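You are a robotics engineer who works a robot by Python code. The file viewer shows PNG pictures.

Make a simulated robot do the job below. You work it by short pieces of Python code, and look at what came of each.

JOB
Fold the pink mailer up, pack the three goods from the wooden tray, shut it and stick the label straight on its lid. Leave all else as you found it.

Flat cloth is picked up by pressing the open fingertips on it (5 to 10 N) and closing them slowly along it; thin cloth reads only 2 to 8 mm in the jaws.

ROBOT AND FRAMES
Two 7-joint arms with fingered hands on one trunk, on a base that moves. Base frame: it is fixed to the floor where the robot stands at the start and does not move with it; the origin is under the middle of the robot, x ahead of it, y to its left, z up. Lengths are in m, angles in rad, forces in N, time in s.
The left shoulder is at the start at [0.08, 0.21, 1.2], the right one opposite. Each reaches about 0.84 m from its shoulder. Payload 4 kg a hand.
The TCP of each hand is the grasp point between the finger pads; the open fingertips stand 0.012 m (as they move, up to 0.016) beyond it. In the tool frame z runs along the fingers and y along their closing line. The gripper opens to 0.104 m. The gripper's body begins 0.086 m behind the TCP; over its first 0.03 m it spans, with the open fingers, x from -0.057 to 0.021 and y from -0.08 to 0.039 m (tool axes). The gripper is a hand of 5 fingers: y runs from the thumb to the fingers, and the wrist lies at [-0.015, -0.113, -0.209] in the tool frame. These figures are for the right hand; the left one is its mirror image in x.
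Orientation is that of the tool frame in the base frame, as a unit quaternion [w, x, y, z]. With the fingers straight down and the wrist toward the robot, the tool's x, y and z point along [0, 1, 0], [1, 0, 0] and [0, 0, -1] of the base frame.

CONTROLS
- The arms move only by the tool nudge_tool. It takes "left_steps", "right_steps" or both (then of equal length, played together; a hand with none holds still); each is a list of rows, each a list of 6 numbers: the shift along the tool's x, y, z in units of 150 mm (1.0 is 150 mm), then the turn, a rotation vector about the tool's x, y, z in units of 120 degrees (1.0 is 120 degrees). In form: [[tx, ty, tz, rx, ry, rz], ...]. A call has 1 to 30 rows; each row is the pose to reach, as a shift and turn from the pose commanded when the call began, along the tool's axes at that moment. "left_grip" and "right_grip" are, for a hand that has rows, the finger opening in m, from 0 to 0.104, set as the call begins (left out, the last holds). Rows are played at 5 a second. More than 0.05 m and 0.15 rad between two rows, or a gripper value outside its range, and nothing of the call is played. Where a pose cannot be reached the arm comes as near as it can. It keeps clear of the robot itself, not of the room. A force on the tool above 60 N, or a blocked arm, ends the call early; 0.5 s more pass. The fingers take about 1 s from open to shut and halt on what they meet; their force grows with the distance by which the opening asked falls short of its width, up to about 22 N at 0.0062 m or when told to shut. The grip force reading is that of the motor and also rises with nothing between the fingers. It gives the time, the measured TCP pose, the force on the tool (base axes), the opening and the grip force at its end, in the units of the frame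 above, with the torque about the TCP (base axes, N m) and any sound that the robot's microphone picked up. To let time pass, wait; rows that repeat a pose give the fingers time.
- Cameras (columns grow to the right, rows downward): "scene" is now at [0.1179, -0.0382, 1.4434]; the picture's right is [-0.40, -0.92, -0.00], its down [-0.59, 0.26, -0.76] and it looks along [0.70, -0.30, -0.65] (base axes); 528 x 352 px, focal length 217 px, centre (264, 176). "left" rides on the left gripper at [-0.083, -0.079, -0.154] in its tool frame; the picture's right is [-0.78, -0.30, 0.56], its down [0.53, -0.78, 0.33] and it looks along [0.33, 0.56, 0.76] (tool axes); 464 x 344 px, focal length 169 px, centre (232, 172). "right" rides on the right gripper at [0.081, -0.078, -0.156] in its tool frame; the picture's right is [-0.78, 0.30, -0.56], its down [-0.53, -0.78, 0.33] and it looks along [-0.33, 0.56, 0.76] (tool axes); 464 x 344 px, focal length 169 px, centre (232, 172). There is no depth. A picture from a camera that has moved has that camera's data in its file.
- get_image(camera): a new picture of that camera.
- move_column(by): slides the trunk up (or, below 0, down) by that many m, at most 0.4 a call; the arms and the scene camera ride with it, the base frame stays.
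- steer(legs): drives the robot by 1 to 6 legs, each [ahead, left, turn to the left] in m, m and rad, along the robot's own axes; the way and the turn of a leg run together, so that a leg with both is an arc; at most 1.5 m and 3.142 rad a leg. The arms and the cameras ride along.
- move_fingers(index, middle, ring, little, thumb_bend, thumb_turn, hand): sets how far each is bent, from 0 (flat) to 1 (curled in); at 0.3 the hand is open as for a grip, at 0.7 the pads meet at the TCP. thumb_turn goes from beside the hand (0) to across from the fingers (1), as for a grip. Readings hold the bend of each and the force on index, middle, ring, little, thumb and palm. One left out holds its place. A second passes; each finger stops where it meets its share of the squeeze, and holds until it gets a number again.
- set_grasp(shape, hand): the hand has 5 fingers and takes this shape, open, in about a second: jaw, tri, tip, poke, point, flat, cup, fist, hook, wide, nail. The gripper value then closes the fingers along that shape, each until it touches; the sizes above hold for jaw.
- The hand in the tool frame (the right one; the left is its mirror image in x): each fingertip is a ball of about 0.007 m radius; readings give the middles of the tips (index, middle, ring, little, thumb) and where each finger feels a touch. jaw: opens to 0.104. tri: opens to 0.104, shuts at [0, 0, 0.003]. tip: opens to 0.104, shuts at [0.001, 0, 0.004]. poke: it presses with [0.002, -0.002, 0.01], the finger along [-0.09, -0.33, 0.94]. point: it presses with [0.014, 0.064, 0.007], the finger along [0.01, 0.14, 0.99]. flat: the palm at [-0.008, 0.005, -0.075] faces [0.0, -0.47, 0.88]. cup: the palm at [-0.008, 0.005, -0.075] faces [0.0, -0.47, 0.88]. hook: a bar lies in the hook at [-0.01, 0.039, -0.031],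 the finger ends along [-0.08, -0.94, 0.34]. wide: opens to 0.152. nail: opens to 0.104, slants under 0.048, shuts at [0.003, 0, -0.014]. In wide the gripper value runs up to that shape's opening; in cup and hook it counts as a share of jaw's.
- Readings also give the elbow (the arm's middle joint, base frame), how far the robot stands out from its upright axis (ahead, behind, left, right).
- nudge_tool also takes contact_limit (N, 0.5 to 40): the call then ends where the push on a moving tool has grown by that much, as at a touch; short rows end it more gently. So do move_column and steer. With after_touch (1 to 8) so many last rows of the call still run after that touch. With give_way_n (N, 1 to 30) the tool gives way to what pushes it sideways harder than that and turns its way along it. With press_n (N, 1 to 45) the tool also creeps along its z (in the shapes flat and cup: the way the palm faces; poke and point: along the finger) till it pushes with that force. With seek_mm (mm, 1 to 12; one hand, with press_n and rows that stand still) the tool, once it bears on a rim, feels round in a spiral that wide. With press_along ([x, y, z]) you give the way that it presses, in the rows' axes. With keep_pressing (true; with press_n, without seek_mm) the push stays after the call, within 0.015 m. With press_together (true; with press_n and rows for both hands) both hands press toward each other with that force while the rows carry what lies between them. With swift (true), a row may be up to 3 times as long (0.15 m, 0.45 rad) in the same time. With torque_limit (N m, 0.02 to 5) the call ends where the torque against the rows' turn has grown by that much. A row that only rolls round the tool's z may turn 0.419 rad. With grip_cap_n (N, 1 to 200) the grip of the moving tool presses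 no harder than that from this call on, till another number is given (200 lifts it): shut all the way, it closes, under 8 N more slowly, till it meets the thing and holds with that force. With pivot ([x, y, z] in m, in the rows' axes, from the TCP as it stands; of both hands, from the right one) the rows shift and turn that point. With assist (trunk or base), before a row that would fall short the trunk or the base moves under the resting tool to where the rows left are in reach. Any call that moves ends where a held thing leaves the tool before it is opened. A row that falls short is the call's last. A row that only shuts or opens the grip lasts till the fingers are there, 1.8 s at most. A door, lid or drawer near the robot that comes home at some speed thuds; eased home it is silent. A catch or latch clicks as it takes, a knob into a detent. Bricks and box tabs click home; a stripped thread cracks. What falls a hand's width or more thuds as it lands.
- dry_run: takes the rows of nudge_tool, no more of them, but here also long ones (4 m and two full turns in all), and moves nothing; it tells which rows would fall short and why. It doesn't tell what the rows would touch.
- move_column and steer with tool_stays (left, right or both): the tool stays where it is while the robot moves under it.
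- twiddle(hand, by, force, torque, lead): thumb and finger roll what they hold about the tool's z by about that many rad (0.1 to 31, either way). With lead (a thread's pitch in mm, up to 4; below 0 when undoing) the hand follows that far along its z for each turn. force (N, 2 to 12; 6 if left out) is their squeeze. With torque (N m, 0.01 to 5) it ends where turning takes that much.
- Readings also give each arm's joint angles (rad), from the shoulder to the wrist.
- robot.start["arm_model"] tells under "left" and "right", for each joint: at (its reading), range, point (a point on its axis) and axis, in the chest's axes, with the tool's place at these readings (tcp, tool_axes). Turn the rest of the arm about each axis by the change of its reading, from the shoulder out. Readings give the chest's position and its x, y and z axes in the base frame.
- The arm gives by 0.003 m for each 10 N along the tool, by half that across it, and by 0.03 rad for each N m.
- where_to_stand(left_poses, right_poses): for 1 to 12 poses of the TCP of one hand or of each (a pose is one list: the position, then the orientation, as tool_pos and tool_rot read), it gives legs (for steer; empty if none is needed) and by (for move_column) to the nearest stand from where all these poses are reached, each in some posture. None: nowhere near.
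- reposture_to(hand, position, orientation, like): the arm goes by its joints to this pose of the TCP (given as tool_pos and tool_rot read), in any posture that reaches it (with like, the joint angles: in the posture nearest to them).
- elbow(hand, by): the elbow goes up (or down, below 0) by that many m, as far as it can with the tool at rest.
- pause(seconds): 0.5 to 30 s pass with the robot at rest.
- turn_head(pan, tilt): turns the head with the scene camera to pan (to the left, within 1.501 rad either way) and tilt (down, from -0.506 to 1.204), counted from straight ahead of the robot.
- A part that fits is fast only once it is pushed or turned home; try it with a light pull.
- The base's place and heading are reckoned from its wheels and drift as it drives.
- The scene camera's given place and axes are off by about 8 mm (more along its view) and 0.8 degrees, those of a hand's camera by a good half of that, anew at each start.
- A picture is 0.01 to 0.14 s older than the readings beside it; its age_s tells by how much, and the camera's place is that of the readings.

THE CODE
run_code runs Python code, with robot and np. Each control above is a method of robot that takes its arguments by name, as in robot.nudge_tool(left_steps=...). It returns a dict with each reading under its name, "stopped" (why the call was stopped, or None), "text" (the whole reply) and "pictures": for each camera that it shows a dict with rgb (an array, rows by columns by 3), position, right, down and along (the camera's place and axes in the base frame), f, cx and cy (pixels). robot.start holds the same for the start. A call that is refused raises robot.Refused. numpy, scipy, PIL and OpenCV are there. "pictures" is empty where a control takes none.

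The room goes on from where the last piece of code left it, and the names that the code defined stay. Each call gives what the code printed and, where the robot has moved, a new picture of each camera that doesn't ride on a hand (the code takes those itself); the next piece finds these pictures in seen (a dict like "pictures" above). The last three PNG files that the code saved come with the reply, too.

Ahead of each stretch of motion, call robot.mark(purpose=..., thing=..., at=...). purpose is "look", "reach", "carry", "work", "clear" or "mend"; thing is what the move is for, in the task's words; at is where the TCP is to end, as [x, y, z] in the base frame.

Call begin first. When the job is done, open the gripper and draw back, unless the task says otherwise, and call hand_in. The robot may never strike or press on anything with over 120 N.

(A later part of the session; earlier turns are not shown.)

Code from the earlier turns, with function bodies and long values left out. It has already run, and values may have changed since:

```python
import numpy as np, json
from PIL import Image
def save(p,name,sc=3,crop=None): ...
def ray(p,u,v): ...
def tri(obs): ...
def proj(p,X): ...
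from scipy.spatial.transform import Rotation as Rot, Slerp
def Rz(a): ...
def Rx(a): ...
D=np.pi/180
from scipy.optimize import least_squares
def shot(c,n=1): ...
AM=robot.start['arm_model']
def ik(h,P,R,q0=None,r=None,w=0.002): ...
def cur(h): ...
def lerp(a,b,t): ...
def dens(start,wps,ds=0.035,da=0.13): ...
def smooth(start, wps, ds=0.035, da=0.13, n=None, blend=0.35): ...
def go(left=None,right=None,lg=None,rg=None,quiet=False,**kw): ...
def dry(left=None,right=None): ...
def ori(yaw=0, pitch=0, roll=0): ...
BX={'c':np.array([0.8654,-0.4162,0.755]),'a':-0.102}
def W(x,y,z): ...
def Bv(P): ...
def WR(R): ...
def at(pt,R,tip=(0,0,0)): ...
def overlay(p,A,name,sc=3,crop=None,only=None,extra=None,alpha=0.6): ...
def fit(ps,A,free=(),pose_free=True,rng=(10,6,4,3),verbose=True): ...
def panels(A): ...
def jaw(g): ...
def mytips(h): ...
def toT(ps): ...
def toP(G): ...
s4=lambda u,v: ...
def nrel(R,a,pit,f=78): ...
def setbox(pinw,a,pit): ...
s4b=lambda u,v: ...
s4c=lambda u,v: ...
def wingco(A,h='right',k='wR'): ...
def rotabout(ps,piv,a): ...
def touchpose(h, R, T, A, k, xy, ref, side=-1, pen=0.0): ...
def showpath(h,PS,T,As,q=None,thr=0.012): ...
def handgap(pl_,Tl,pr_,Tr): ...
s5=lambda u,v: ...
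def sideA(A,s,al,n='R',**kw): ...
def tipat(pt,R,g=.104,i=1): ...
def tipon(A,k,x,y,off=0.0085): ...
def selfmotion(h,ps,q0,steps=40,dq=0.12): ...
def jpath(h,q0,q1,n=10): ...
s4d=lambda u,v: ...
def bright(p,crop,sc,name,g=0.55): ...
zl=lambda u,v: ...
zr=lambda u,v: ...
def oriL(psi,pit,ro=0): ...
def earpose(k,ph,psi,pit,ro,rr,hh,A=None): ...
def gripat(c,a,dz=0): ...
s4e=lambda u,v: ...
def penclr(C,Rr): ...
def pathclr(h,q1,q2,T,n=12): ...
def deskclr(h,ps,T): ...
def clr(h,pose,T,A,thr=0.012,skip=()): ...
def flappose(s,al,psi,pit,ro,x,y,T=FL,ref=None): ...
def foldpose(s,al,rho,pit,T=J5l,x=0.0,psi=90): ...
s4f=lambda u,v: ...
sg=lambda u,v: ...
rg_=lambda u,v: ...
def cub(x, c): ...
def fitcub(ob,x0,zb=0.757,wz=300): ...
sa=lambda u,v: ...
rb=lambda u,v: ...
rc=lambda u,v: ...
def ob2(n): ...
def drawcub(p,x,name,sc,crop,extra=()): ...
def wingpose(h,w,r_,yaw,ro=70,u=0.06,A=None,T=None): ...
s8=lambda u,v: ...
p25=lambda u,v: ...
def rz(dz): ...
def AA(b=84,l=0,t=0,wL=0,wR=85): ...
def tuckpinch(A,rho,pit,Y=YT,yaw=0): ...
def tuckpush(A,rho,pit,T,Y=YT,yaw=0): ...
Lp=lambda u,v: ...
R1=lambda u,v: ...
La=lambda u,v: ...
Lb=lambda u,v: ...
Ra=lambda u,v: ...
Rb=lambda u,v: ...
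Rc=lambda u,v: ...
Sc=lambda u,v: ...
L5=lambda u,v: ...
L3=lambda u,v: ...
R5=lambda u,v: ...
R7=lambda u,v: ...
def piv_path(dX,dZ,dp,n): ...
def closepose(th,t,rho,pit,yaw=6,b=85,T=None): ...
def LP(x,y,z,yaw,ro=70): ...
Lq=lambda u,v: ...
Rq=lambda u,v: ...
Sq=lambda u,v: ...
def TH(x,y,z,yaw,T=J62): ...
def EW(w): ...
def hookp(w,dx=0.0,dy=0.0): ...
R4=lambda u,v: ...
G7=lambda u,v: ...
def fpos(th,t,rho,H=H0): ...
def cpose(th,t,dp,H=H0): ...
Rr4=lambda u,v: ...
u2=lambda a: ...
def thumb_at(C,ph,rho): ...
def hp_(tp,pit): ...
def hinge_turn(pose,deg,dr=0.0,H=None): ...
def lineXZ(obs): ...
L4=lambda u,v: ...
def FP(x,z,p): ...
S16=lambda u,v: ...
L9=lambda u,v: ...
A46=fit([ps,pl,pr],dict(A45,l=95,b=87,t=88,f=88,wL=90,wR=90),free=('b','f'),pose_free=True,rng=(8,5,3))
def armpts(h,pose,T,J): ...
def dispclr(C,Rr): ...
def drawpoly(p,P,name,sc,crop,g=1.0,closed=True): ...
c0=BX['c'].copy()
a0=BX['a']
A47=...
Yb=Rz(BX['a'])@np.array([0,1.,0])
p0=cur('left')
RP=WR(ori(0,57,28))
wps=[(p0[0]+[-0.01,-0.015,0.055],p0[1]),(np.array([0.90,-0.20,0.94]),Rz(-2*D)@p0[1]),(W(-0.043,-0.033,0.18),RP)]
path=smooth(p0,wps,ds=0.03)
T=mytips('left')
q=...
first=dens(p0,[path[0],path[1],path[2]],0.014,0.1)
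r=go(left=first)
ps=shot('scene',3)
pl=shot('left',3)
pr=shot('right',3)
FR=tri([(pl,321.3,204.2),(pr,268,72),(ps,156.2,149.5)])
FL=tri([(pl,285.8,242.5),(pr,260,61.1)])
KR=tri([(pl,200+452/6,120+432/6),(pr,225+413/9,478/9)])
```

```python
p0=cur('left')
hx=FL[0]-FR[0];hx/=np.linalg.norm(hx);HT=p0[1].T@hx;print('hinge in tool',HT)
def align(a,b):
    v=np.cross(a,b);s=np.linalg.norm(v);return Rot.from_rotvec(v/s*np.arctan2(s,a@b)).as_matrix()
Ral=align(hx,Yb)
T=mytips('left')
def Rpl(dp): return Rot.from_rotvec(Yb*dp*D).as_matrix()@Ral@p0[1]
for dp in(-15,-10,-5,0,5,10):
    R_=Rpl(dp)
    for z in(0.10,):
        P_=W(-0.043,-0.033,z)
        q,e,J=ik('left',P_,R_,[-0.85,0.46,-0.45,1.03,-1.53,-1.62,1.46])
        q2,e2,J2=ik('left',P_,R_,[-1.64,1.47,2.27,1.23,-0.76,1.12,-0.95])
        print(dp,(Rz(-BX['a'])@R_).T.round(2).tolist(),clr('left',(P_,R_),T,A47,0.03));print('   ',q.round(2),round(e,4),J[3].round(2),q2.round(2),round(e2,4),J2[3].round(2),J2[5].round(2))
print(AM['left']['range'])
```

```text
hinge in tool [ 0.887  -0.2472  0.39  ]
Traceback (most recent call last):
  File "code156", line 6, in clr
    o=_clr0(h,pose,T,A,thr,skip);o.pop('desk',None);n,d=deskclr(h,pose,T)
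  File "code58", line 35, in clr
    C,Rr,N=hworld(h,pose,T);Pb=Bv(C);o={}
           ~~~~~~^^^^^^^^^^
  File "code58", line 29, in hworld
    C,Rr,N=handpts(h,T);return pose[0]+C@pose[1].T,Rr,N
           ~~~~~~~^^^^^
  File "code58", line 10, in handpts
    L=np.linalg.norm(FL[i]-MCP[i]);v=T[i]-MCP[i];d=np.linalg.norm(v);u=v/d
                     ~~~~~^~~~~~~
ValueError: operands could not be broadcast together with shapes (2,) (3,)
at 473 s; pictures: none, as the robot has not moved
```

```python
import linecache,re
cFL,cFR=FL[0].copy(),FR[0].copy()
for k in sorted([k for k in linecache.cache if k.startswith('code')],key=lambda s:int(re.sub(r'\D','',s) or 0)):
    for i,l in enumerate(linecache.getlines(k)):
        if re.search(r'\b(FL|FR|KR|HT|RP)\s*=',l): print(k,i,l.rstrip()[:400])
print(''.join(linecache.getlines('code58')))
```

```text
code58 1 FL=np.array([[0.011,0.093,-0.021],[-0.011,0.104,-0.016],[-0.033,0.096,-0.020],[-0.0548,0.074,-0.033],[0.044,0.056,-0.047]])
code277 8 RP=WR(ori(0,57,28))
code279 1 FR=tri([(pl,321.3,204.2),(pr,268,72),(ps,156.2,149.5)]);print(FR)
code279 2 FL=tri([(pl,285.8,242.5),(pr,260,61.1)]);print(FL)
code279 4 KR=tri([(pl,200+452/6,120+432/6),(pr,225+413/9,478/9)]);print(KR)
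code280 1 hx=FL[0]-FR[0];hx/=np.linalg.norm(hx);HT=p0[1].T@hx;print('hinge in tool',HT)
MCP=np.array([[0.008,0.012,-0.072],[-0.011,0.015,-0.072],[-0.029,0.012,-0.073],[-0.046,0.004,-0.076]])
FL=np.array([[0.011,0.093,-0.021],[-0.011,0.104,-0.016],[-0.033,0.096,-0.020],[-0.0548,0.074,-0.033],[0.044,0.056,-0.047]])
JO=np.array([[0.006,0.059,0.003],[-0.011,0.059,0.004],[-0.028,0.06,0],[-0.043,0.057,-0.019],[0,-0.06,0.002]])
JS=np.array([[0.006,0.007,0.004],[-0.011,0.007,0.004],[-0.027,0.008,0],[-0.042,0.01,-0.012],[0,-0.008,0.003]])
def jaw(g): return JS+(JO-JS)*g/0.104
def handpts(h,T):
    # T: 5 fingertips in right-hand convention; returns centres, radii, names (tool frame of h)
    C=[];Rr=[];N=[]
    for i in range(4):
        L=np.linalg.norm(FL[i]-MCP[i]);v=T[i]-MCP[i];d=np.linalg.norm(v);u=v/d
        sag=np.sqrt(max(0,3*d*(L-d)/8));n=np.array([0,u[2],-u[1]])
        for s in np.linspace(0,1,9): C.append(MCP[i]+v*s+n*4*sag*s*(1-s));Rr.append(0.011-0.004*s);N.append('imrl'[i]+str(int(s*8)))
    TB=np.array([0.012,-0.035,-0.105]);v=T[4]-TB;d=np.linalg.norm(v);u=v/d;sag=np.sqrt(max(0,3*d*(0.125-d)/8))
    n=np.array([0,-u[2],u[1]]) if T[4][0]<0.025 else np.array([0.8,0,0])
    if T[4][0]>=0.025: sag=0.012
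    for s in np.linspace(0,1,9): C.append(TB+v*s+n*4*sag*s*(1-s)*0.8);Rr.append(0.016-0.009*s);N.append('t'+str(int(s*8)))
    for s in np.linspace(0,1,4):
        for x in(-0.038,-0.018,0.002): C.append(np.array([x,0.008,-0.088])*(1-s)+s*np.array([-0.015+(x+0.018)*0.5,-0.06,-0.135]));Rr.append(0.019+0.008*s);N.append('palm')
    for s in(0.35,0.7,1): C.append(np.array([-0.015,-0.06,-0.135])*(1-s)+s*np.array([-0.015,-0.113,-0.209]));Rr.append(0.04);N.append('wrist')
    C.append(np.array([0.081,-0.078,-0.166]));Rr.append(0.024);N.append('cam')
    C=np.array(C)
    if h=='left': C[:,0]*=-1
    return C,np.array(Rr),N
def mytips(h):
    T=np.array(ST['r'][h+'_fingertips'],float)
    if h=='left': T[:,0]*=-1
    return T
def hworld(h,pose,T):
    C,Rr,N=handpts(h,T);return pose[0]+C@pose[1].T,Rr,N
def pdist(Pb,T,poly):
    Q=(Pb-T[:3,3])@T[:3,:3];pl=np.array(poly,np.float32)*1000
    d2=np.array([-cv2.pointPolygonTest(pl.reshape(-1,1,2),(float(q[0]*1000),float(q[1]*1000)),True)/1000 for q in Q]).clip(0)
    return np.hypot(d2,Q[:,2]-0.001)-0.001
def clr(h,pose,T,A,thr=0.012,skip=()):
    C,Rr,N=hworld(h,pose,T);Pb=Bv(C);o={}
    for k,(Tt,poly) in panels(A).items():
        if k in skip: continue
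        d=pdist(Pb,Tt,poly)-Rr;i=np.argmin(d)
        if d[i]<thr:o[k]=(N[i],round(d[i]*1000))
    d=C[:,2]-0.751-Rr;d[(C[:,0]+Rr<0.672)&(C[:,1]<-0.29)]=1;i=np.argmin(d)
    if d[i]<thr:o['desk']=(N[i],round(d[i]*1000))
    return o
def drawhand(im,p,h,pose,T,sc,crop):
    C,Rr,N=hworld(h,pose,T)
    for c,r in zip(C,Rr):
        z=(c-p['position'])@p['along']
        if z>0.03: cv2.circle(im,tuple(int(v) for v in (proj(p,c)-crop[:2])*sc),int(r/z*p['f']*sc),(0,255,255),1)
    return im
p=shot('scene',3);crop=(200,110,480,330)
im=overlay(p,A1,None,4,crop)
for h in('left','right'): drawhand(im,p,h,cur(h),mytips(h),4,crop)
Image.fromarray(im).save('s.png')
at 473 s; pictures: none, as the robot has not moved
```

```python
FL=np.array([[0.011,0.093,-0.021],[-0.011,0.104,-0.016],[-0.033,0.096,-0.020],[-0.0548,0.074,-0.033],[0.044,0.056,-0.047]])
for dp in(-15,-10,-5,0,5,10):
    R_=Rpl(dp)
    for z in(0.10,):
        P_=W(-0.043,-0.033,z)
        q,e,J=ik('left',P_,R_,[-0.85,0.46,-0.45,1.03,-1.53,-1.62,1.46])
        q2,e2,J2=ik('left',P_,R_,[-1.64,1.47,2.27,1.23,-0.76,1.12,-0.95])
        print(dp,(Rz(-BX['a'])@R_).T.round(2).tolist(),clr('left',(P_,R_),T,A47,0.03,skip=[k for k in panels(A47) if k not in('l','f','pR','pL')]));print('   ',q.round(2),round(e,4),J[3].round(2),q2.round(2),round(e2,4),J2[3].round(2),J2[5].round(2))
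print(AM['left']['range'])
```

```text
-15 [[-0.32, 0.89, 0.33], [0.28, -0.25, 0.93], [0.9, 0.39, -0.17]] {'f': ('t5', -11), 'l': ('t6', -7)}
    [-0.75  0.38 -0.56  0.91 -1.82 -1.57  1.56] 0.0 [ 0.45 -0.24  0.87] [-1.59  1.01  2.21  0.91 -0.83  1.37 -0.81] 0.0 [ 0.33 -0.44  1.  ] [ 0.52 -0.52  0.79]
-10 [[-0.29, 0.89, 0.36], [0.36, -0.25, 0.9], [0.89, 0.39, -0.25]] {'f': ('t5', -10), 'l': ('t6', -5)}
    [-0.75  0.35 -0.53  1.01 -1.76 -1.51  1.47] 0.0 [ 0.44 -0.24  0.86] [-1.63  1.08  2.24  1.01 -0.84  1.26 -0.81] 0.0 [ 0.32 -0.44  1.02] [ 0.52 -0.52  0.81]
-5 [[-0.26, 0.89, 0.38], [0.44, -0.25, 0.86], [0.86, 0.39, -0.33]] {'f': ('t5', -8), 'l': ('t6', -2)}
    [-0.76  0.34 -0.51  1.09 -1.69 -1.46  1.38] 0.0 [ 0.43 -0.23  0.86] [-1.66  1.14  2.26  1.09 -0.84  1.15 -0.82] 0.0 [ 0.31 -0.45  1.04] [ 0.52 -0.52  0.83]
0 [[-0.22, 0.89, 0.41], [0.51, -0.25, 0.82], [0.83, 0.39, -0.4]] {'f': ('t5', -4), 'l': ('t6', 1)}
    [-0.76  0.33 -0.48  1.17 -1.61 -1.42  1.28] 0.0 [ 0.43 -0.23  0.86] [-1.67  1.21  2.28  1.17 -0.86  1.05 -0.84] 0.0 [ 0.31 -0.46  1.06] [ 0.51 -0.52  0.85]
5 [[-0.18, 0.89, 0.42], [0.58, -0.25, 0.77], [0.79, 0.39, -0.47]] {'f': ('t5', 0), 'l': ('t6', 4)}
    [-0.77  0.33 -0.46  1.24 -1.52 -1.4   1.19] 0.0 [ 0.43 -0.23  0.86] [-1.68  1.27  2.29  1.24 -0.87  0.96 -0.86] 0.0 [ 0.3  -0.46  1.07] [ 0.52 -0.52  0.87]
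10 [[-0.15, 0.89, 0.44], [0.65, -0.25, 0.72], [0.75, 0.39, -0.54]] {'f': ('t6', 3), 'l': ('t6', 7)}
    [-0.77  0.33 -0.44  1.29 -1.43 -1.39  1.09] 0.0 [ 0.43 -0.23  0.86] [-1.67  1.34  2.3   1.29 -0.89  0.86 -0.89] 0.0 [ 0.3  -0.47  1.09] [ 0.52 -0.52  0.89]
[[-1.8675, 1.8675], [-1.15192, 2.16421], [-2.56563, 2.56563], [0.03491, 2.56563], [-2.86234, 2.86234], [-2.00713, 2.00713], [-3.00197, 3.00197]]
at 473 s; pictures: none, as the robot has not moved
```

```python
R1=Rpl(0)
Rm=lerp(p0,(p0[0],R1),2)[0][1] if False else Rot.from_rotvec(0.5*Rot.from_matrix(R1@p0[1].T).as_rotvec()).as_matrix()@p0[1]
hov=(W(-0.002,-0.033,0.20),R1)
wps=[(p0[0]+[-0.015,-0.03,0.04],Rot.from_rotvec(0.1*Rot.from_matrix(R1@p0[1].T).as_rotvec()).as_matrix()@p0[1]),(np.array([0.86,-0.27,0.968]),Rm),hov]
path=smooth(p0,wps,ds=0.025)
q=None
for P_,R_ in path:
    q,e,J=ik('left',P_,R_,q);C,Rr=armpts('left',(P_,R_),T,J)
    print(P_.round(3),q.round(2),round(e,4),'pen',round(penclr(C,Rr),3),handgap((P_,R_),T,cur('right'),mytips('right')))
dry(left=path)
dry(left=path[::2]+[hov]+dens(hov,[(W(-0.035,-0.033,0.107),R1),(W(-0.10,-0.033,0.12),R1)],0.04))
```

```text
[ 0.962 -0.042  0.935] [-0.49  0.51  0.98  1.43 -0.97 -0.03  0.28] 0.0 pen 0.058 ('cam', 'm5', 342)
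[ 0.955 -0.058  0.951] [-0.5   0.47  0.91  1.5  -0.93 -0.11  0.27] 0.0 pen 0.068 ('cam', 'm5', 328)
[ 0.945 -0.078  0.957] [-0.6   0.45  0.97  1.56 -0.97 -0.13  0.3 ] 0.0 pen 0.082 ('cam', 'i5', 310)
[ 0.936 -0.1    0.959] [-0.76  0.46  1.09  1.6  -1.06 -0.13  0.34] 0.0 pen 0.098 ('cam', 'i5', 290)
[ 0.926 -0.123  0.96 ] [-0.92  0.49  1.23  1.64 -1.15 -0.11  0.37] 0.0 pen 0.113 ('cam', 'i5', 270)
[ 0.916 -0.145  0.961] [-1.07  0.56  1.39  1.68 -1.23 -0.06  0.37] 0.0001 pen 0.129 ('cam', 'i5', 251)
[ 0.906 -0.167  0.962] [-1.16  0.5   1.36  1.71 -1.54 -0.15  0.71] 0.0002 pen 0.146 ('cam', 'i5', 233)
[ 0.896 -0.19   0.964] [-1.24  0.45  1.34  1.73 -1.63 -0.24  0.82] 0.0 pen 0.165 ('cam', 'i5', 216)
[ 0.886 -0.212  0.965] [-1.32  0.42  1.33  1.74 -1.67 -0.31  0.87] 0.0 pen 0.184 ('cam', 'i5', 200)
[ 0.876 -0.235  0.966] [-1.4   0.4   1.32  1.75 -1.71 -0.39  0.9 ] 0.0 pen 0.203 ('cam', 'i5', 186)
[ 0.866 -0.257  0.967] [-1.47  0.39  1.3   1.76 -1.74 -0.45  0.92] 0.0 pen 0.224 ('cam', 'i5', 173)
[ 0.857 -0.28   0.967] [-1.53  0.38  1.28  1.75 -1.78 -0.51  0.95] 0.0 pen 0.245 ('cam', 'i5', 161)
[ 0.85  -0.304  0.965] [-1.57  0.38  1.25  1.73 -1.82 -0.57  0.97] 0.0 pen 0.268 ('cam', 'i5', 151)
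[ 0.843 -0.328  0.964] [-1.59  0.39  1.22  1.7  -1.87 -0.61  1.  ] 0.0 pen 0.29 ('cam', 'i5', 143)
[ 0.835 -0.351  0.962] [-1.61  0.41  1.18  1.67 -1.91 -0.66  1.02] 0.0 pen 0.313 ('cam', 'i5', 137)
[ 0.828 -0.375  0.96 ] [-1.63  0.43  1.15  1.63 -1.96 -0.7   1.03] 0.0 pen 0.337 ('cam', 'i5', 135)
[ 0.821 -0.399  0.958] [-1.64  0.45  1.11  1.59 -2.   -0.73  1.05] 0.0 pen 0.36 ('i1', 'i4', 130)
[ 0.814 -0.422  0.957] [-1.64  0.48  1.08  1.54 -2.04 -0.77  1.07] 0.0 pen 0.383 ('i2', 'i4', 110)
[ 0.807 -0.446  0.955] [-1.64  0.5   1.04  1.49 -2.08 -0.8   1.09] 0.0 pen 0.407 ('i3', 'i4', 90)
[ 0.799 -0.47   0.953] [-1.64  0.54  1.01  1.43 -2.12 -0.83  1.11] 0.0 pen 0.431 ('i4', 'i4', 71)
[ 0.792 -0.494  0.952] [-1.63  0.57  0.97  1.37 -2.16 -0.86  1.12] 0.0 pen 0.454 ('i5', 'i4', 52)
DRY every row is in reach
left fingertips at the last pose, as now bent (base frame): [[0.795, -0.497, 0.949], [0.791, -0.482, 0.956], [0.785, -0.468, 0.962], [0.773, -0.46, 0.975], [0.787, -0.49, 0.943]]
DRY every row is in reach
left fingertips at the last pose, as now bent (base frame): [[0.698, -0.492, 0.869], [0.694, -0.477, 0.876], [0.687, -0.463, 0.881], [0.676, -0.454, 0.895], [0.689, -0.484, 0.863]]
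at 473 s; pictures: scene
```

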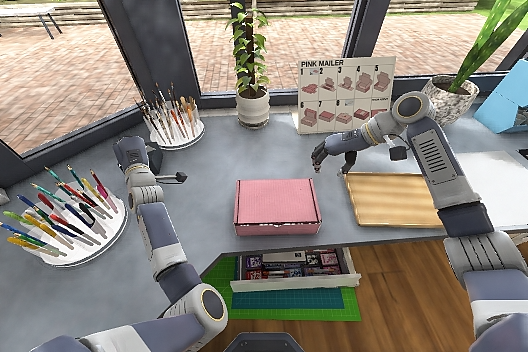

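```python
r=go(left=path)
ps=shot('scene',3); pl=shot('left',3); pr=shot('right',3)
bright(ps,(220,130,360,250),7,'s.png',0.9); bright(pl,(180,120,400,320),4.5,'l.png',0.7); save(pr,'r.png',2)
print(r['left_finger forces'],r['left_fingertips'],r['left_touch'],r['left_elbow'])
```

```text
t 477.8 stopped: None
  left pos [0.7896, -0.4929, 0.9487] F [0.1, -0.6, 0.3] T [0.0, 0.02, -0.01] gap 0.0002 ff [2.1, 0.2, 0.2, 0.1, 2.2, 0.1] q [-1.576, 0.508, 0.846, 1.382, -2.056, -0.913, 1.094]
  right pos [0.8157, -0.6129, 0.9179] F [-0.5, -0.1, -0.8] T [0.01, 0.02, 0.01] gap 0.0443 ff [0.0, 0.0, 0.0, 0.0, 0.0, 0.0] q [0.658, 1.073, -0.841, 1.183, 1.44, -1.599, -1.019]
  > left_touch: [[-0.0029, -0.0018, 0.0044], -, -, -, [0.0003, -0.0033, 0.0048]]
  > left joints allow a turn about the tool's z of: [0.524, -1.92]
[2.1, 0.2, 0.2, 0.1, 2.2, 0.1] [[-0.0062, 0.0027, 0.0035], [0.0107, 0.0021, 0.0029], [0.0276, -0.0006, -0.0001], [0.0416, 0.0022, -0.0122], [-0.0001, -0.0081, 0.0021]] [[-0.0029, -0.0018, 0.0044], None, None, None, [0.0003, -0.0033, 0.0048]] [0.3427, -0.3104, 0.8811]
at 478 s; pictures: scene, s.png, l.png, r.png
```

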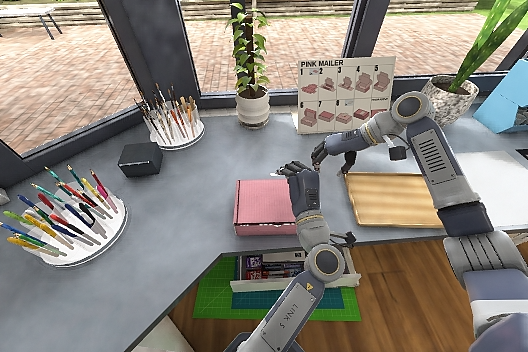

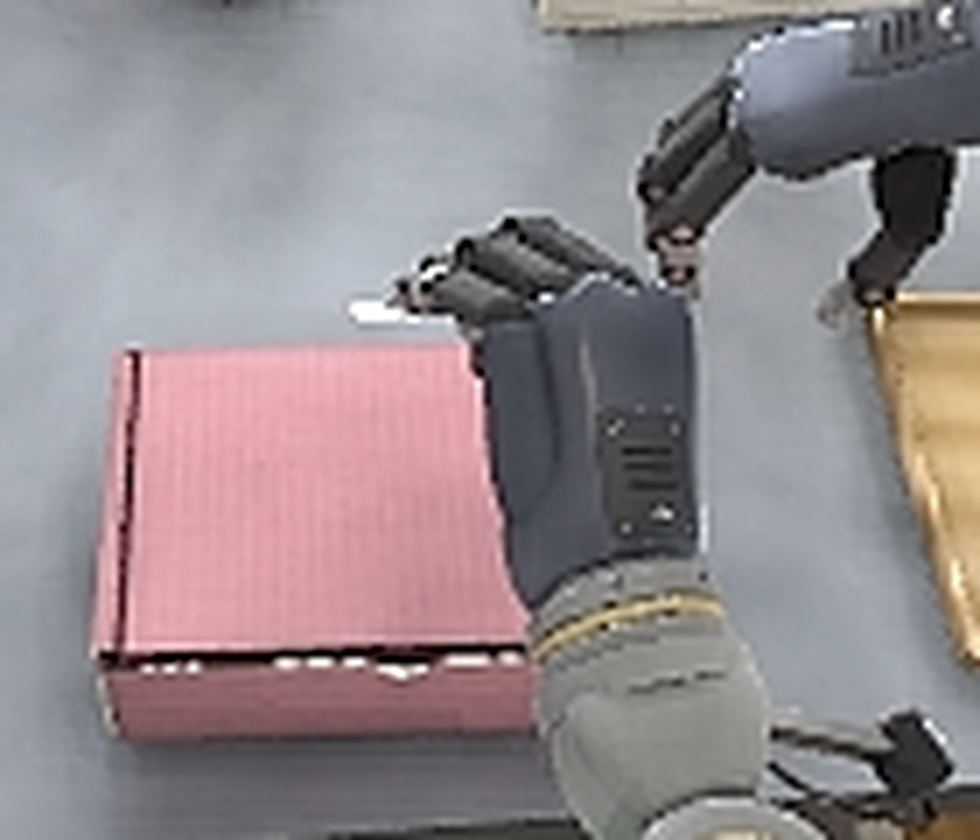

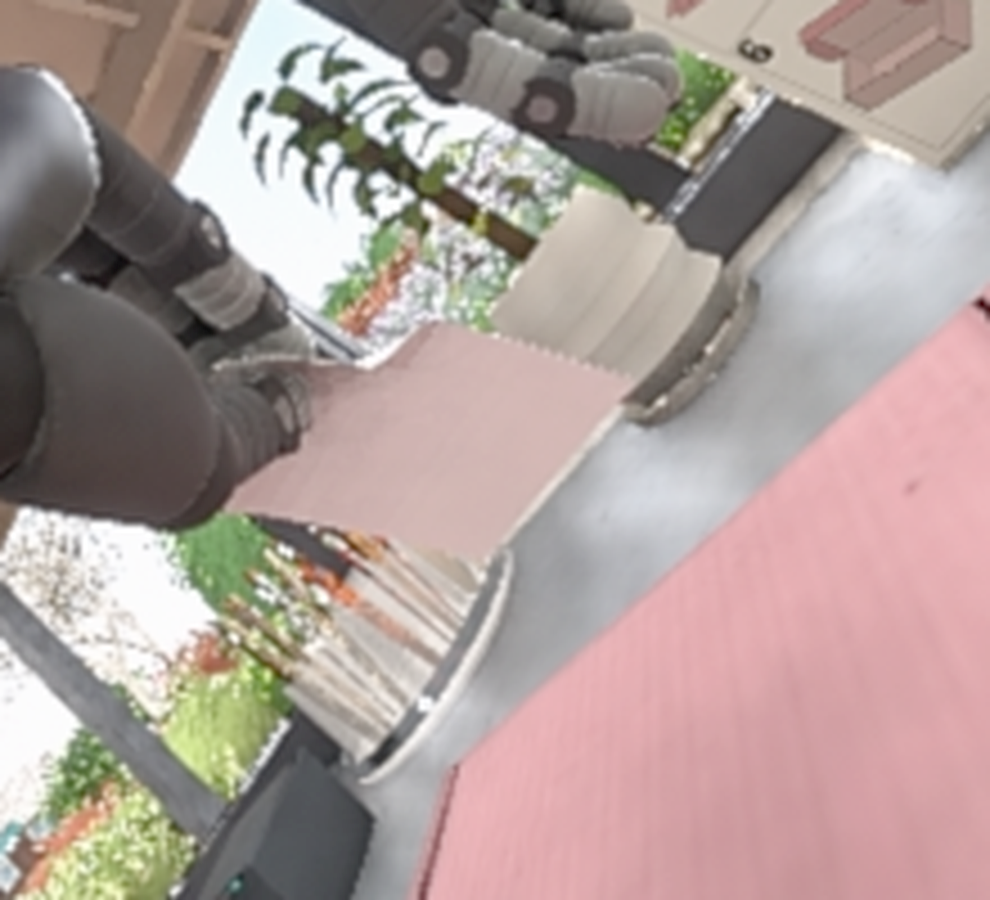

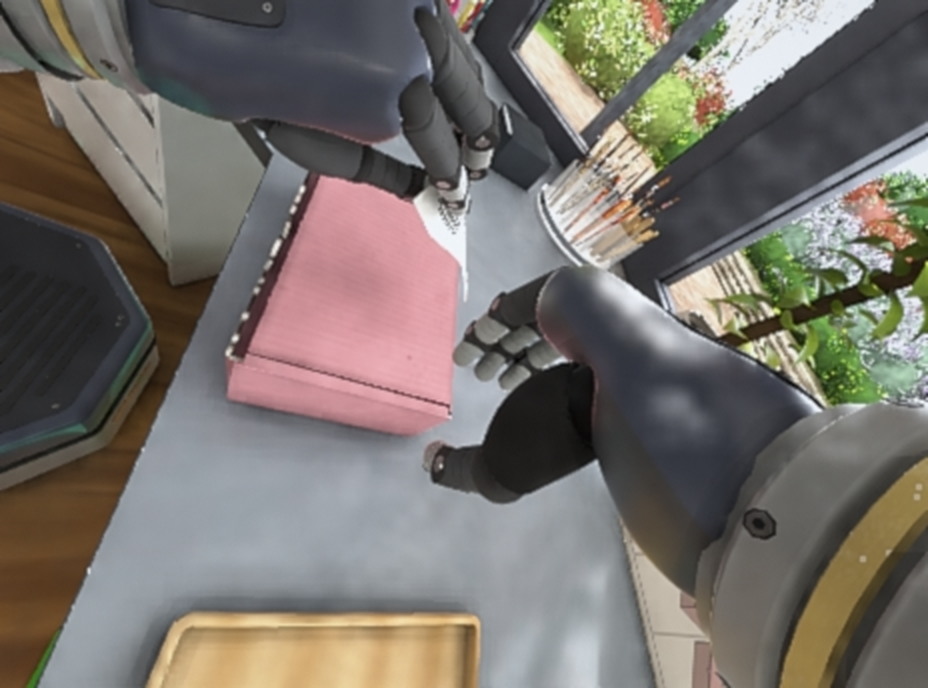

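```python
bright(pr,(190,70,250,160),10,'r.png',1.3); bright(pl,(215,175,335,260),9,'l.png',0.9); bright(ps,(262,160,302,185),20,'s.png',1.2)
```

```text
at 478 s; pictures: r.png, l.png, s.png
```

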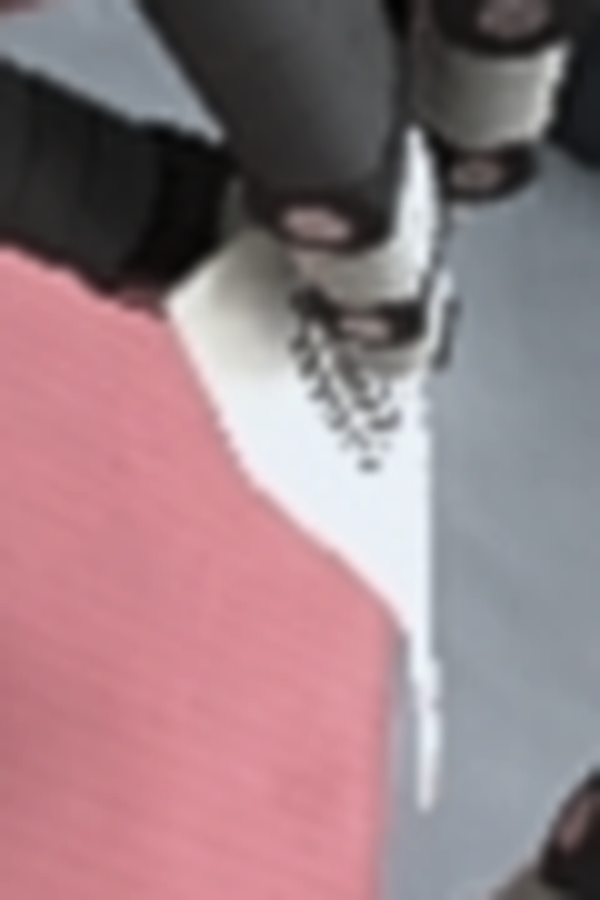

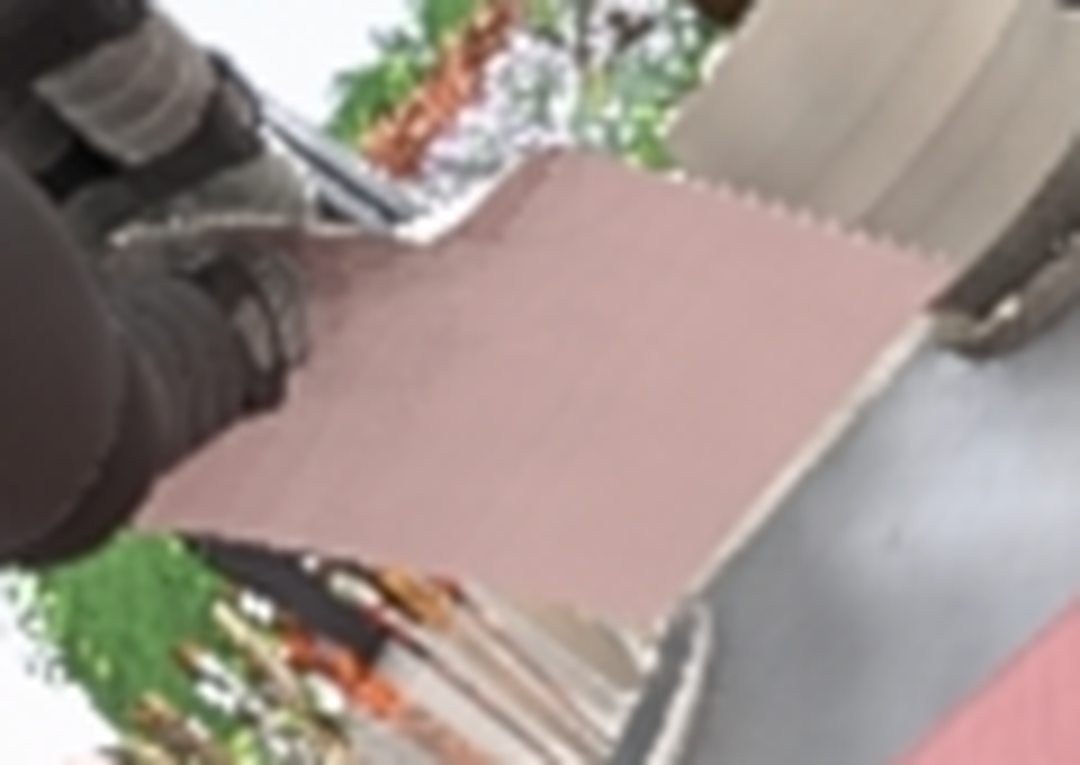

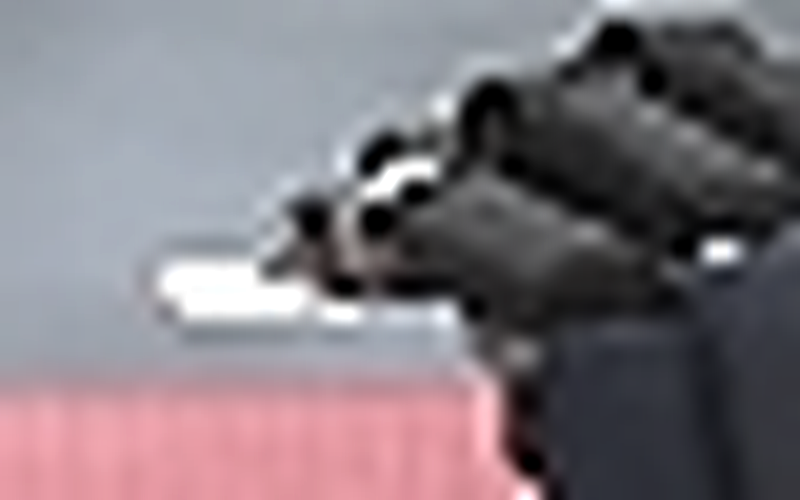

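```python
Lc=lambda u,v:(pl,215+u/9,175+v/9);Rc=lambda u,v:(pr,190+u/10,70+v/10)
E=[tri([Lc(112,240),Rc(168,303)]),tri([Lc(425,242),Rc(248,478)]),tri([Lc(555,145),Rc(402,625)]),tri([Lc(955,265),Rc(425,812)])]
for e in E: print(Bv(e[0]).round(4),e[1])
print([round(np.linalg.norm(E[i+1][0]-E[i][0]),4) for i in range(3)])
print('TCP',Bv(cur('left')[0]))
# check the left camera against the lid
overlay(pl,A47,'l.png',2,None,only=('l','f','pL','pR'))
```

```text
[-0.0272 -0.0479  0.2006] [0.0057 0.0057]
[-0.0036 -0.0502  0.1795] [0.0007 0.0007]
[ 0.0229 -0.0565  0.1748] [0.0011 0.0011]
[ 0.0553 -0.0536  0.1297] [0.0088 0.0088]
[np.float64(0.0317), np.float64(0.0277), np.float64(0.0556)]
TCP [-0.0046 -0.0324  0.1972]
at 478 s; pictures: l.png
```

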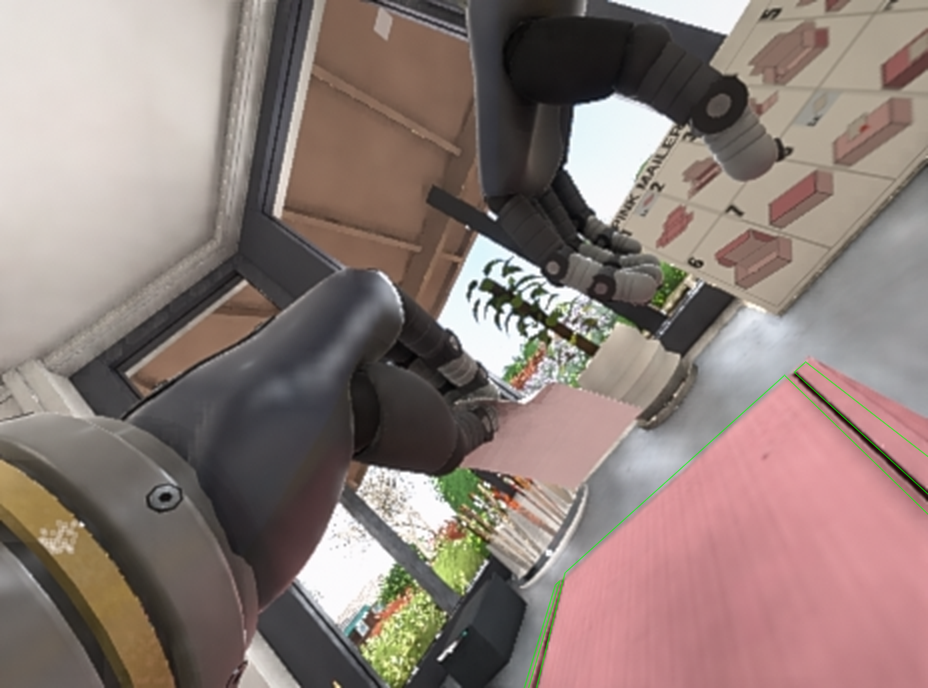

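```python
LW,LL=0.078,0.115
def strip(x,n=4):
    # x: near-edge middle (box frame), yaw, roll, slopes
    Rr_=Rz(x[3])@Rx(x[4]);c=np.array(x[:3],float);C=[c]
    for s in x[5:5+n]:
        c=c+Rr_@np.array([np.cos(s),0,-np.sin(s)])*LL/n;C.append(c)
    C=np.array(C);w=Rr_@np.array([0,LW/2,0]);tw=lambda Q:np.array([W(*q) for q in Q])
    return tw(C-w),tw(C+w)
def dseg(p,Pts,uv):
    U=proj(p,Pts);best=1e9
    for a,b in zip(U[:-1],U[1:]):
        t=np.clip((uv-a)@(b-a)/((b-a)@(b-a)),0,1);e=uv-a-t*(b-a);d=np.linalg.norm(e)*np.sign((b-a)[0]*e[1]-(b-a)[1]*e[0])
        if abs(d)<abs(best):best=d
    return best
def fstrip(x,pts,lines):
    Rg_,Lf_=strip(x);G={'R':Rg_,'L':Lf_,'N':np.array([Rg_[0],Lf_[0]]),'F':np.array([Rg_[-1],Lf_[-1]])};r=[]
    for (p,u,v),k,i in pts: r+=list(proj(p,G[k][i])-[u,v])
    for (p,u,v),k in lines: r.append(dseg(p,G[k],np.array([u,v])))
    return np.array(r)
pts=[(Lc(425,242),'R',1),(Lc(555,145),'R',2),(Lc(955,265),'R',4),(Lc(645,640),'L',4),(Rc(168,303),'R',0),(Rc(248,478),'R',1),(Rc(402,625),'R',2)]
lines=[(Lc(200,228),'R'),(Lc(750,205),'R'),(Lc(180,533),'L'),(Lc(300,550),'L'),(Lc(450,580),'L'),(Lc(900,335),'F'),(Lc(700,580),'F'),(Rc(245,237),'N'),(Rc(425,812),'R'),((ps,269.8,174),'L')]
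x0=np.r_[-0.02,-0.015,0.2,0,0,0.8,0.2,0.9,1.0]
s=least_squares(fstrip,x0,args=(pts,lines),loss='soft_l1',x_scale=[.001]*3+[.02]*6);xs=s.x
print(xs[:3].round(4),(xs[3:]/D).round(1),s.fun.round(1))
Jm=s.jac;cov=np.linalg.inv(Jm.T@Jm);print('sd',np.sqrt(np.diag(cov))[:3].round(4),(np.sqrt(np.diag(cov))[3:]/D).round(1))
Rg_,Lf_=strip(xs);poly=list(Rg_)+list(Lf_[::-1]);print(Bv(Rg_).round(4),Bv(Lf_).round(4))
drawpoly(pl,poly,'l.png',8,(215,175,335,260),0.9);drawpoly(pr,poly,'r.png',9,(190,70,260,170),1.2);drawpoly(ps,poly,'s.png',12,(262,155,322,195),1.2)
```

```text
[-0.0215 -0.0103  0.1963] [-4.4 -2.8 41.2 11.5 52.1 68.1] [ 0.4 -1.  -0.7  1.7 -1.1  2.1  0.9 -1.1  0.1 -2.   0.3  1.8  0.9  0.8
  0.9 -0.2 -9.8 -0.1  2.4  0.2 -0.4  6.1 -1.2 -1.8]
sd [0.0014 0.0013 0.0013] [1.3 0.9 3.  3.3 5.1 6.6]
[[-0.0244 -0.0492  0.1983]
 [-0.003  -0.0518  0.1793]
 [ 0.0251 -0.0542  0.1736]
 [ 0.0426 -0.0566  0.151 ]
 [ 0.0532 -0.0588  0.1243]] [[-0.0185  0.0285  0.1944]
 [ 0.003   0.0259  0.1755]
 [ 0.0311  0.0235  0.1698]
 [ 0.0486  0.021   0.1471]
 [ 0.0592  0.0189  0.1205]]
at 478 s; pictures: l.png, r.png, s.png
```

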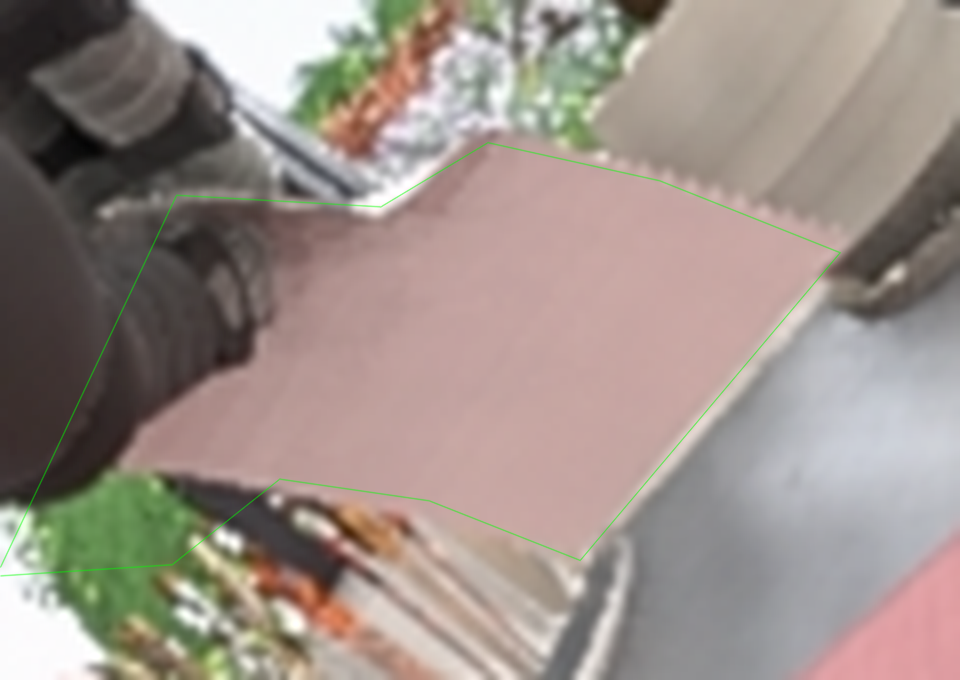

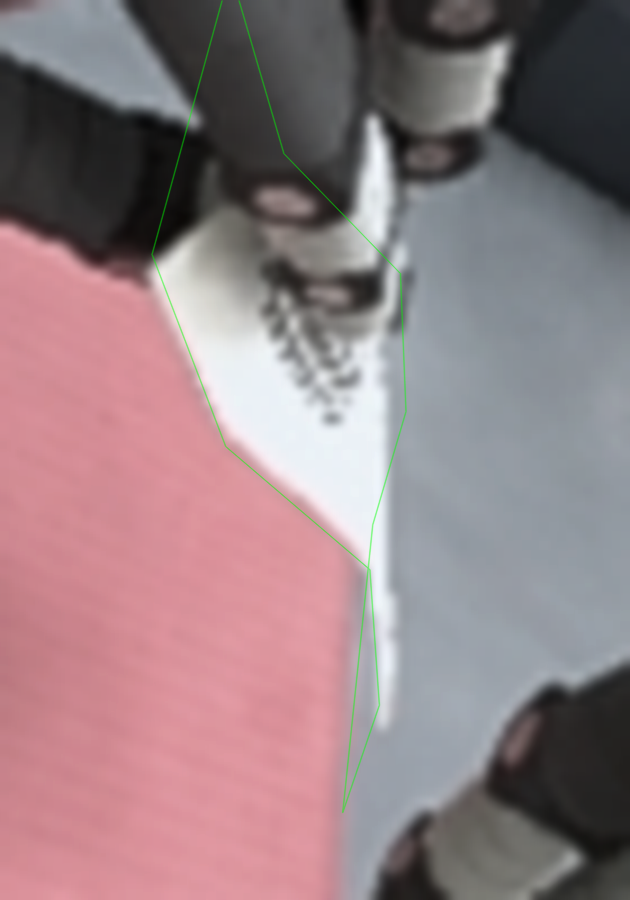

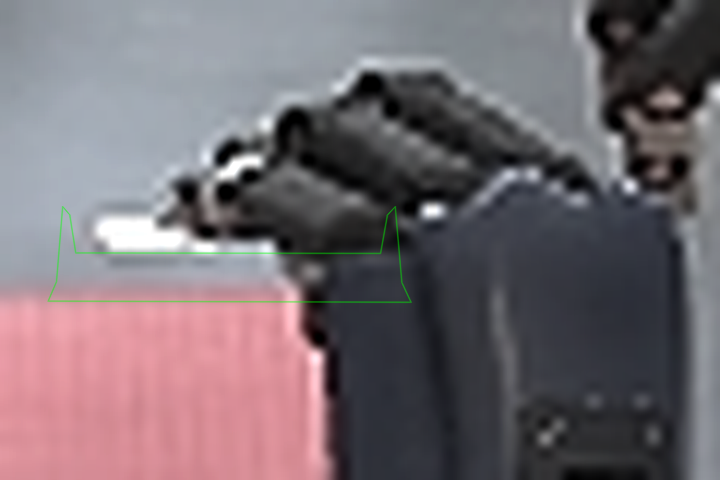

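```python
ps=shot('scene',8); pl=shot('left',6); pr=shot('right',8)
def stretch(p,crop,sc,name,lo,hi):
    im=Image.fromarray(p['rgb']).crop(crop);im=np.array(im.resize((int(im.width*sc),int(im.height*sc)),Image.BICUBIC)).astype(float)
    Image.fromarray(np.uint8(np.clip((im-lo)/(hi-lo),0,1)*255)).save(name)
stretch(pr,(212,115,252,175),15,'r.png',100,220)
stretch(pl,(255,180,335,260),11,'l.png',100,220)
stretch(ps,(262,160,302,185),20,'s.png',100,255)
o,d=ray(pl,321.1,204.4)
for t in np.arange(0.20,0.28,0.01): X_=o+d*t;print(round(t,2),Bv(X_).round(3),proj(pr,X_).round(1),proj(ps,X_).round(1))
o,d=ray(pl,286.7,246.1)
for t in np.arange(0.24,0.32,0.01): X_=o+d*t;print(round(t,2),Bv(X_).round(3),proj(pr,X_).round(1),proj(ps,X_).round(1))
```

```text
0.2 [ 0.029 -0.071  0.13 ] [216.2 159.5] [299.  180.9]
0.21 [ 0.038 -0.068  0.128] [221.  160.3] [297.4 179. ]
0.22 [ 0.047 -0.064  0.126] [225.4 161.1] [295.8 177.2]
0.23 [ 0.056 -0.061  0.124] [229.6 161.9] [294.2 175.3]
0.24 [ 0.065 -0.057  0.122] [233.6 162.6] [292.7 173.6]
0.25 [ 0.075 -0.054  0.12 ] [237.4 163.3] [291.2 171.9]
0.26 [ 0.084 -0.05   0.118] [241.  163.9] [289.7 170.2]
0.27 [ 0.093 -0.047  0.116] [244.4 164.5] [288.3 168.5]
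0.28 [ 0.102 -0.043  0.114] [247.6 165.1] [286.9 166.9]
0.24 [0.034 0.002 0.126] [220.9 127. ] [274.3 181.1]
0.25 [0.041 0.008 0.125] [224.3 127.1] [272.2 179.5]
0.26 [0.049 0.014 0.123] [227.6 127.3] [270.1 178. ]
0.27 [0.057 0.02  0.121] [230.6 127.4] [268.1 176.5]
0.28 [0.065 0.026 0.119] [233.6 127.6] [266.1 175. ]
0.29 [0.073 0.032 0.117] [236.4 127.7] [264.1 173.6]
0.3 [0.081 0.038 0.115] [239.  127.8] [262.2 172.2]
0.31 [0.088 0.043 0.113] [241.6 127.9] [260.3 170.8]
0.32 [0.096 0.049 0.112] [244.  128.1] [258.4 169.4]
at 478 s; pictures: r.png, l.png, s.png
```

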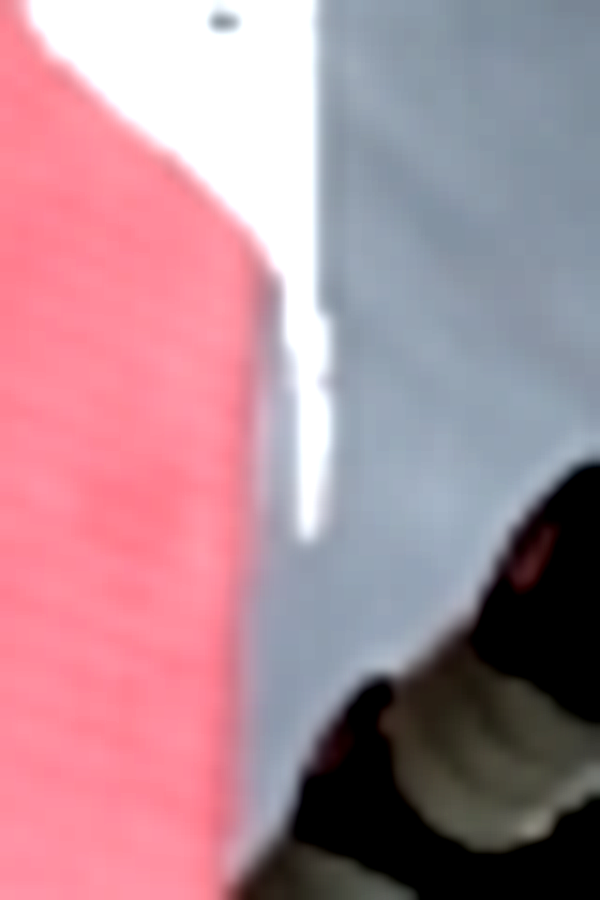

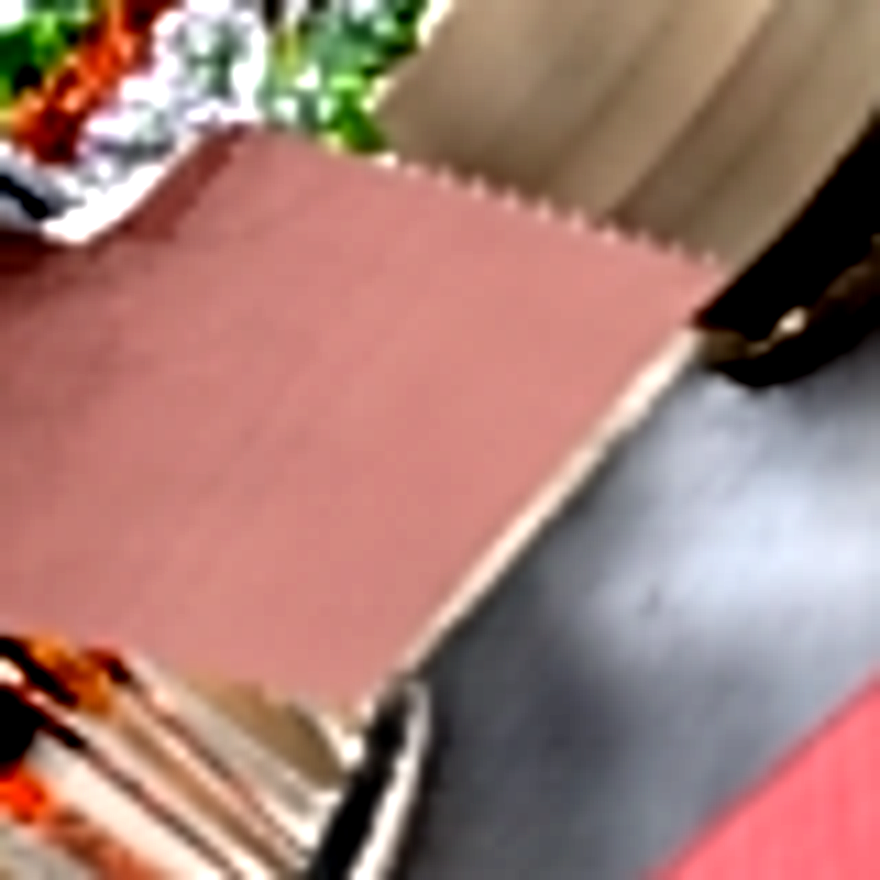

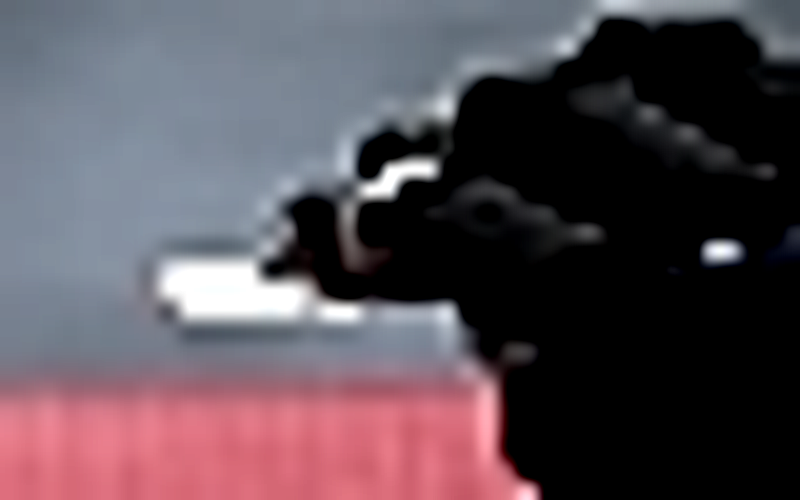

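```python
pL=cur('left');pR=cur('right');print(Rot.from_matrix(pL[1]@R1.T).as_rotvec()/D)
TL=mytips('left');TR=jaw(0.035)
for yw,pt in((90,0),(90,10),(100,0),(100,10),(80,5)):
    for pos in((0.065,-0.115,0.15),(0.042,-0.021,0.089),(-0.045,-0.021,0.089)):
        ps_=at(pos,ori(yw,pt,0));q,e,J=ik('right',*ps_)
        print(yw,pt,pos,q.round(2),round(e,4),handgap((W(-0.003,-0.033,0.165) if pos[2]>0.1 else W(-0.035,-0.033,0.107),R1),TL,ps_,TR),Bv(ps_[0]+ps_[1]@[0.081,-0.078,-0.156]).round(3))
print(AM['right']['range'])
```

```text
[-0.089  -0.2669 -0.5289]
90 0 (0.065, -0.115, 0.15) [ 0.4   1.23 -0.87  0.8   1.46 -1.64 -1.32] 0.0 ('i6', 'i4', 47) [-0.016 -0.193  0.306]
90 0 (0.042, -0.021, 0.089) [ 0.3   1.07 -0.94  0.93  1.39 -1.45 -1.19] 0.0 ('i6', 't4', 53) [-0.039 -0.099  0.245]
90 0 (-0.045, -0.021, 0.089) [ 0.52  0.88 -1.03  1.4   1.31 -1.5  -0.98] 0.0 ('i3', 't3', -11) [-0.126 -0.099  0.245]
90 10 (0.065, -0.115, 0.15) [ 0.43  1.18 -0.79  0.74  1.55 -1.64 -1.42] 0.0 ('i6', 'i5', 49) [-0.016 -0.219  0.29 ]
90 10 (0.042, -0.021, 0.089) [ 0.34  1.01 -0.86  0.9   1.49 -1.44 -1.31] 0.0 ('m6', 'i0', 54) [-0.039 -0.125  0.229]
90 10 (-0.045, -0.021, 0.089) [ 0.57  0.8  -0.97  1.37  1.41 -1.48 -1.11] 0.0 ('r4', 'i0', -12) [-0.126 -0.125  0.229]
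100 0 (0.065, -0.115, 0.15) [ 0.34  1.28 -0.87  0.65  1.49 -1.72 -1.52] 0.0001 ('i6', 'i4', 41) [-0.001 -0.206  0.306]
100 0 (0.042, -0.021, 0.089) [ 0.24  1.12 -0.92  0.8   1.44 -1.54 -1.38] 0.0 ('m6', 'i0', 55) [-0.024 -0.112  0.245]
100 0 (-0.045, -0.021, 0.089) [ 0.47  0.93 -1.02  1.3   1.39 -1.57 -1.15] 0.0 ('l5', 'i0', -11) [-0.111 -0.112  0.245]
100 10 (0.065, -0.115, 0.15) [ 0.34  1.27 -0.79  0.53  1.57 -1.75 -1.63] 0.0001 ('i6', 'i5', 45) [ 0.003 -0.231  0.29 ]
100 10 (0.042, -0.021, 0.089) [ 0.25  1.09 -0.84  0.72  1.54 -1.56 -1.5 ] 0.0 ('m6', 'i0', 54) [-0.02  -0.137  0.229]
100 10 (-0.045, -0.021, 0.089) [ 0.5   0.87 -0.95  1.25  1.49 -1.57 -1.27] 0.0 ('r4', 'i0', -13) [-0.107 -0.137  0.229]
80 5 (0.065, -0.115, 0.15) [ 0.49  1.14 -0.84  0.93  1.46 -1.54 -1.17] 0.0 ('i6', 'i4', 54) [-0.031 -0.191  0.299]
80 5 (0.042, -0.021, 0.089) [ 0.38  0.98 -0.92  1.06  1.36 -1.35 -1.04] 0.0 ('i6', 't4', 45) [-0.054 -0.097  0.238]
80 5 (-0.045, -0.021, 0.089) [ 0.6   0.78 -1.01  1.49  1.25 -1.42 -0.87] 0.0 ('i2', 't3', -14) [-0.141 -0.097  0.238]
[[-1.8675, 1.8675], [-1.15192, 2.16421], [-2.56563, 2.56563], [0.03491, 2.56563], [-2.86234, 2.86234], [-2.00713, 2.00713], [-3.00197, 3.00197]]
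at 478 s; pictures: none, as the robot has not moved
```

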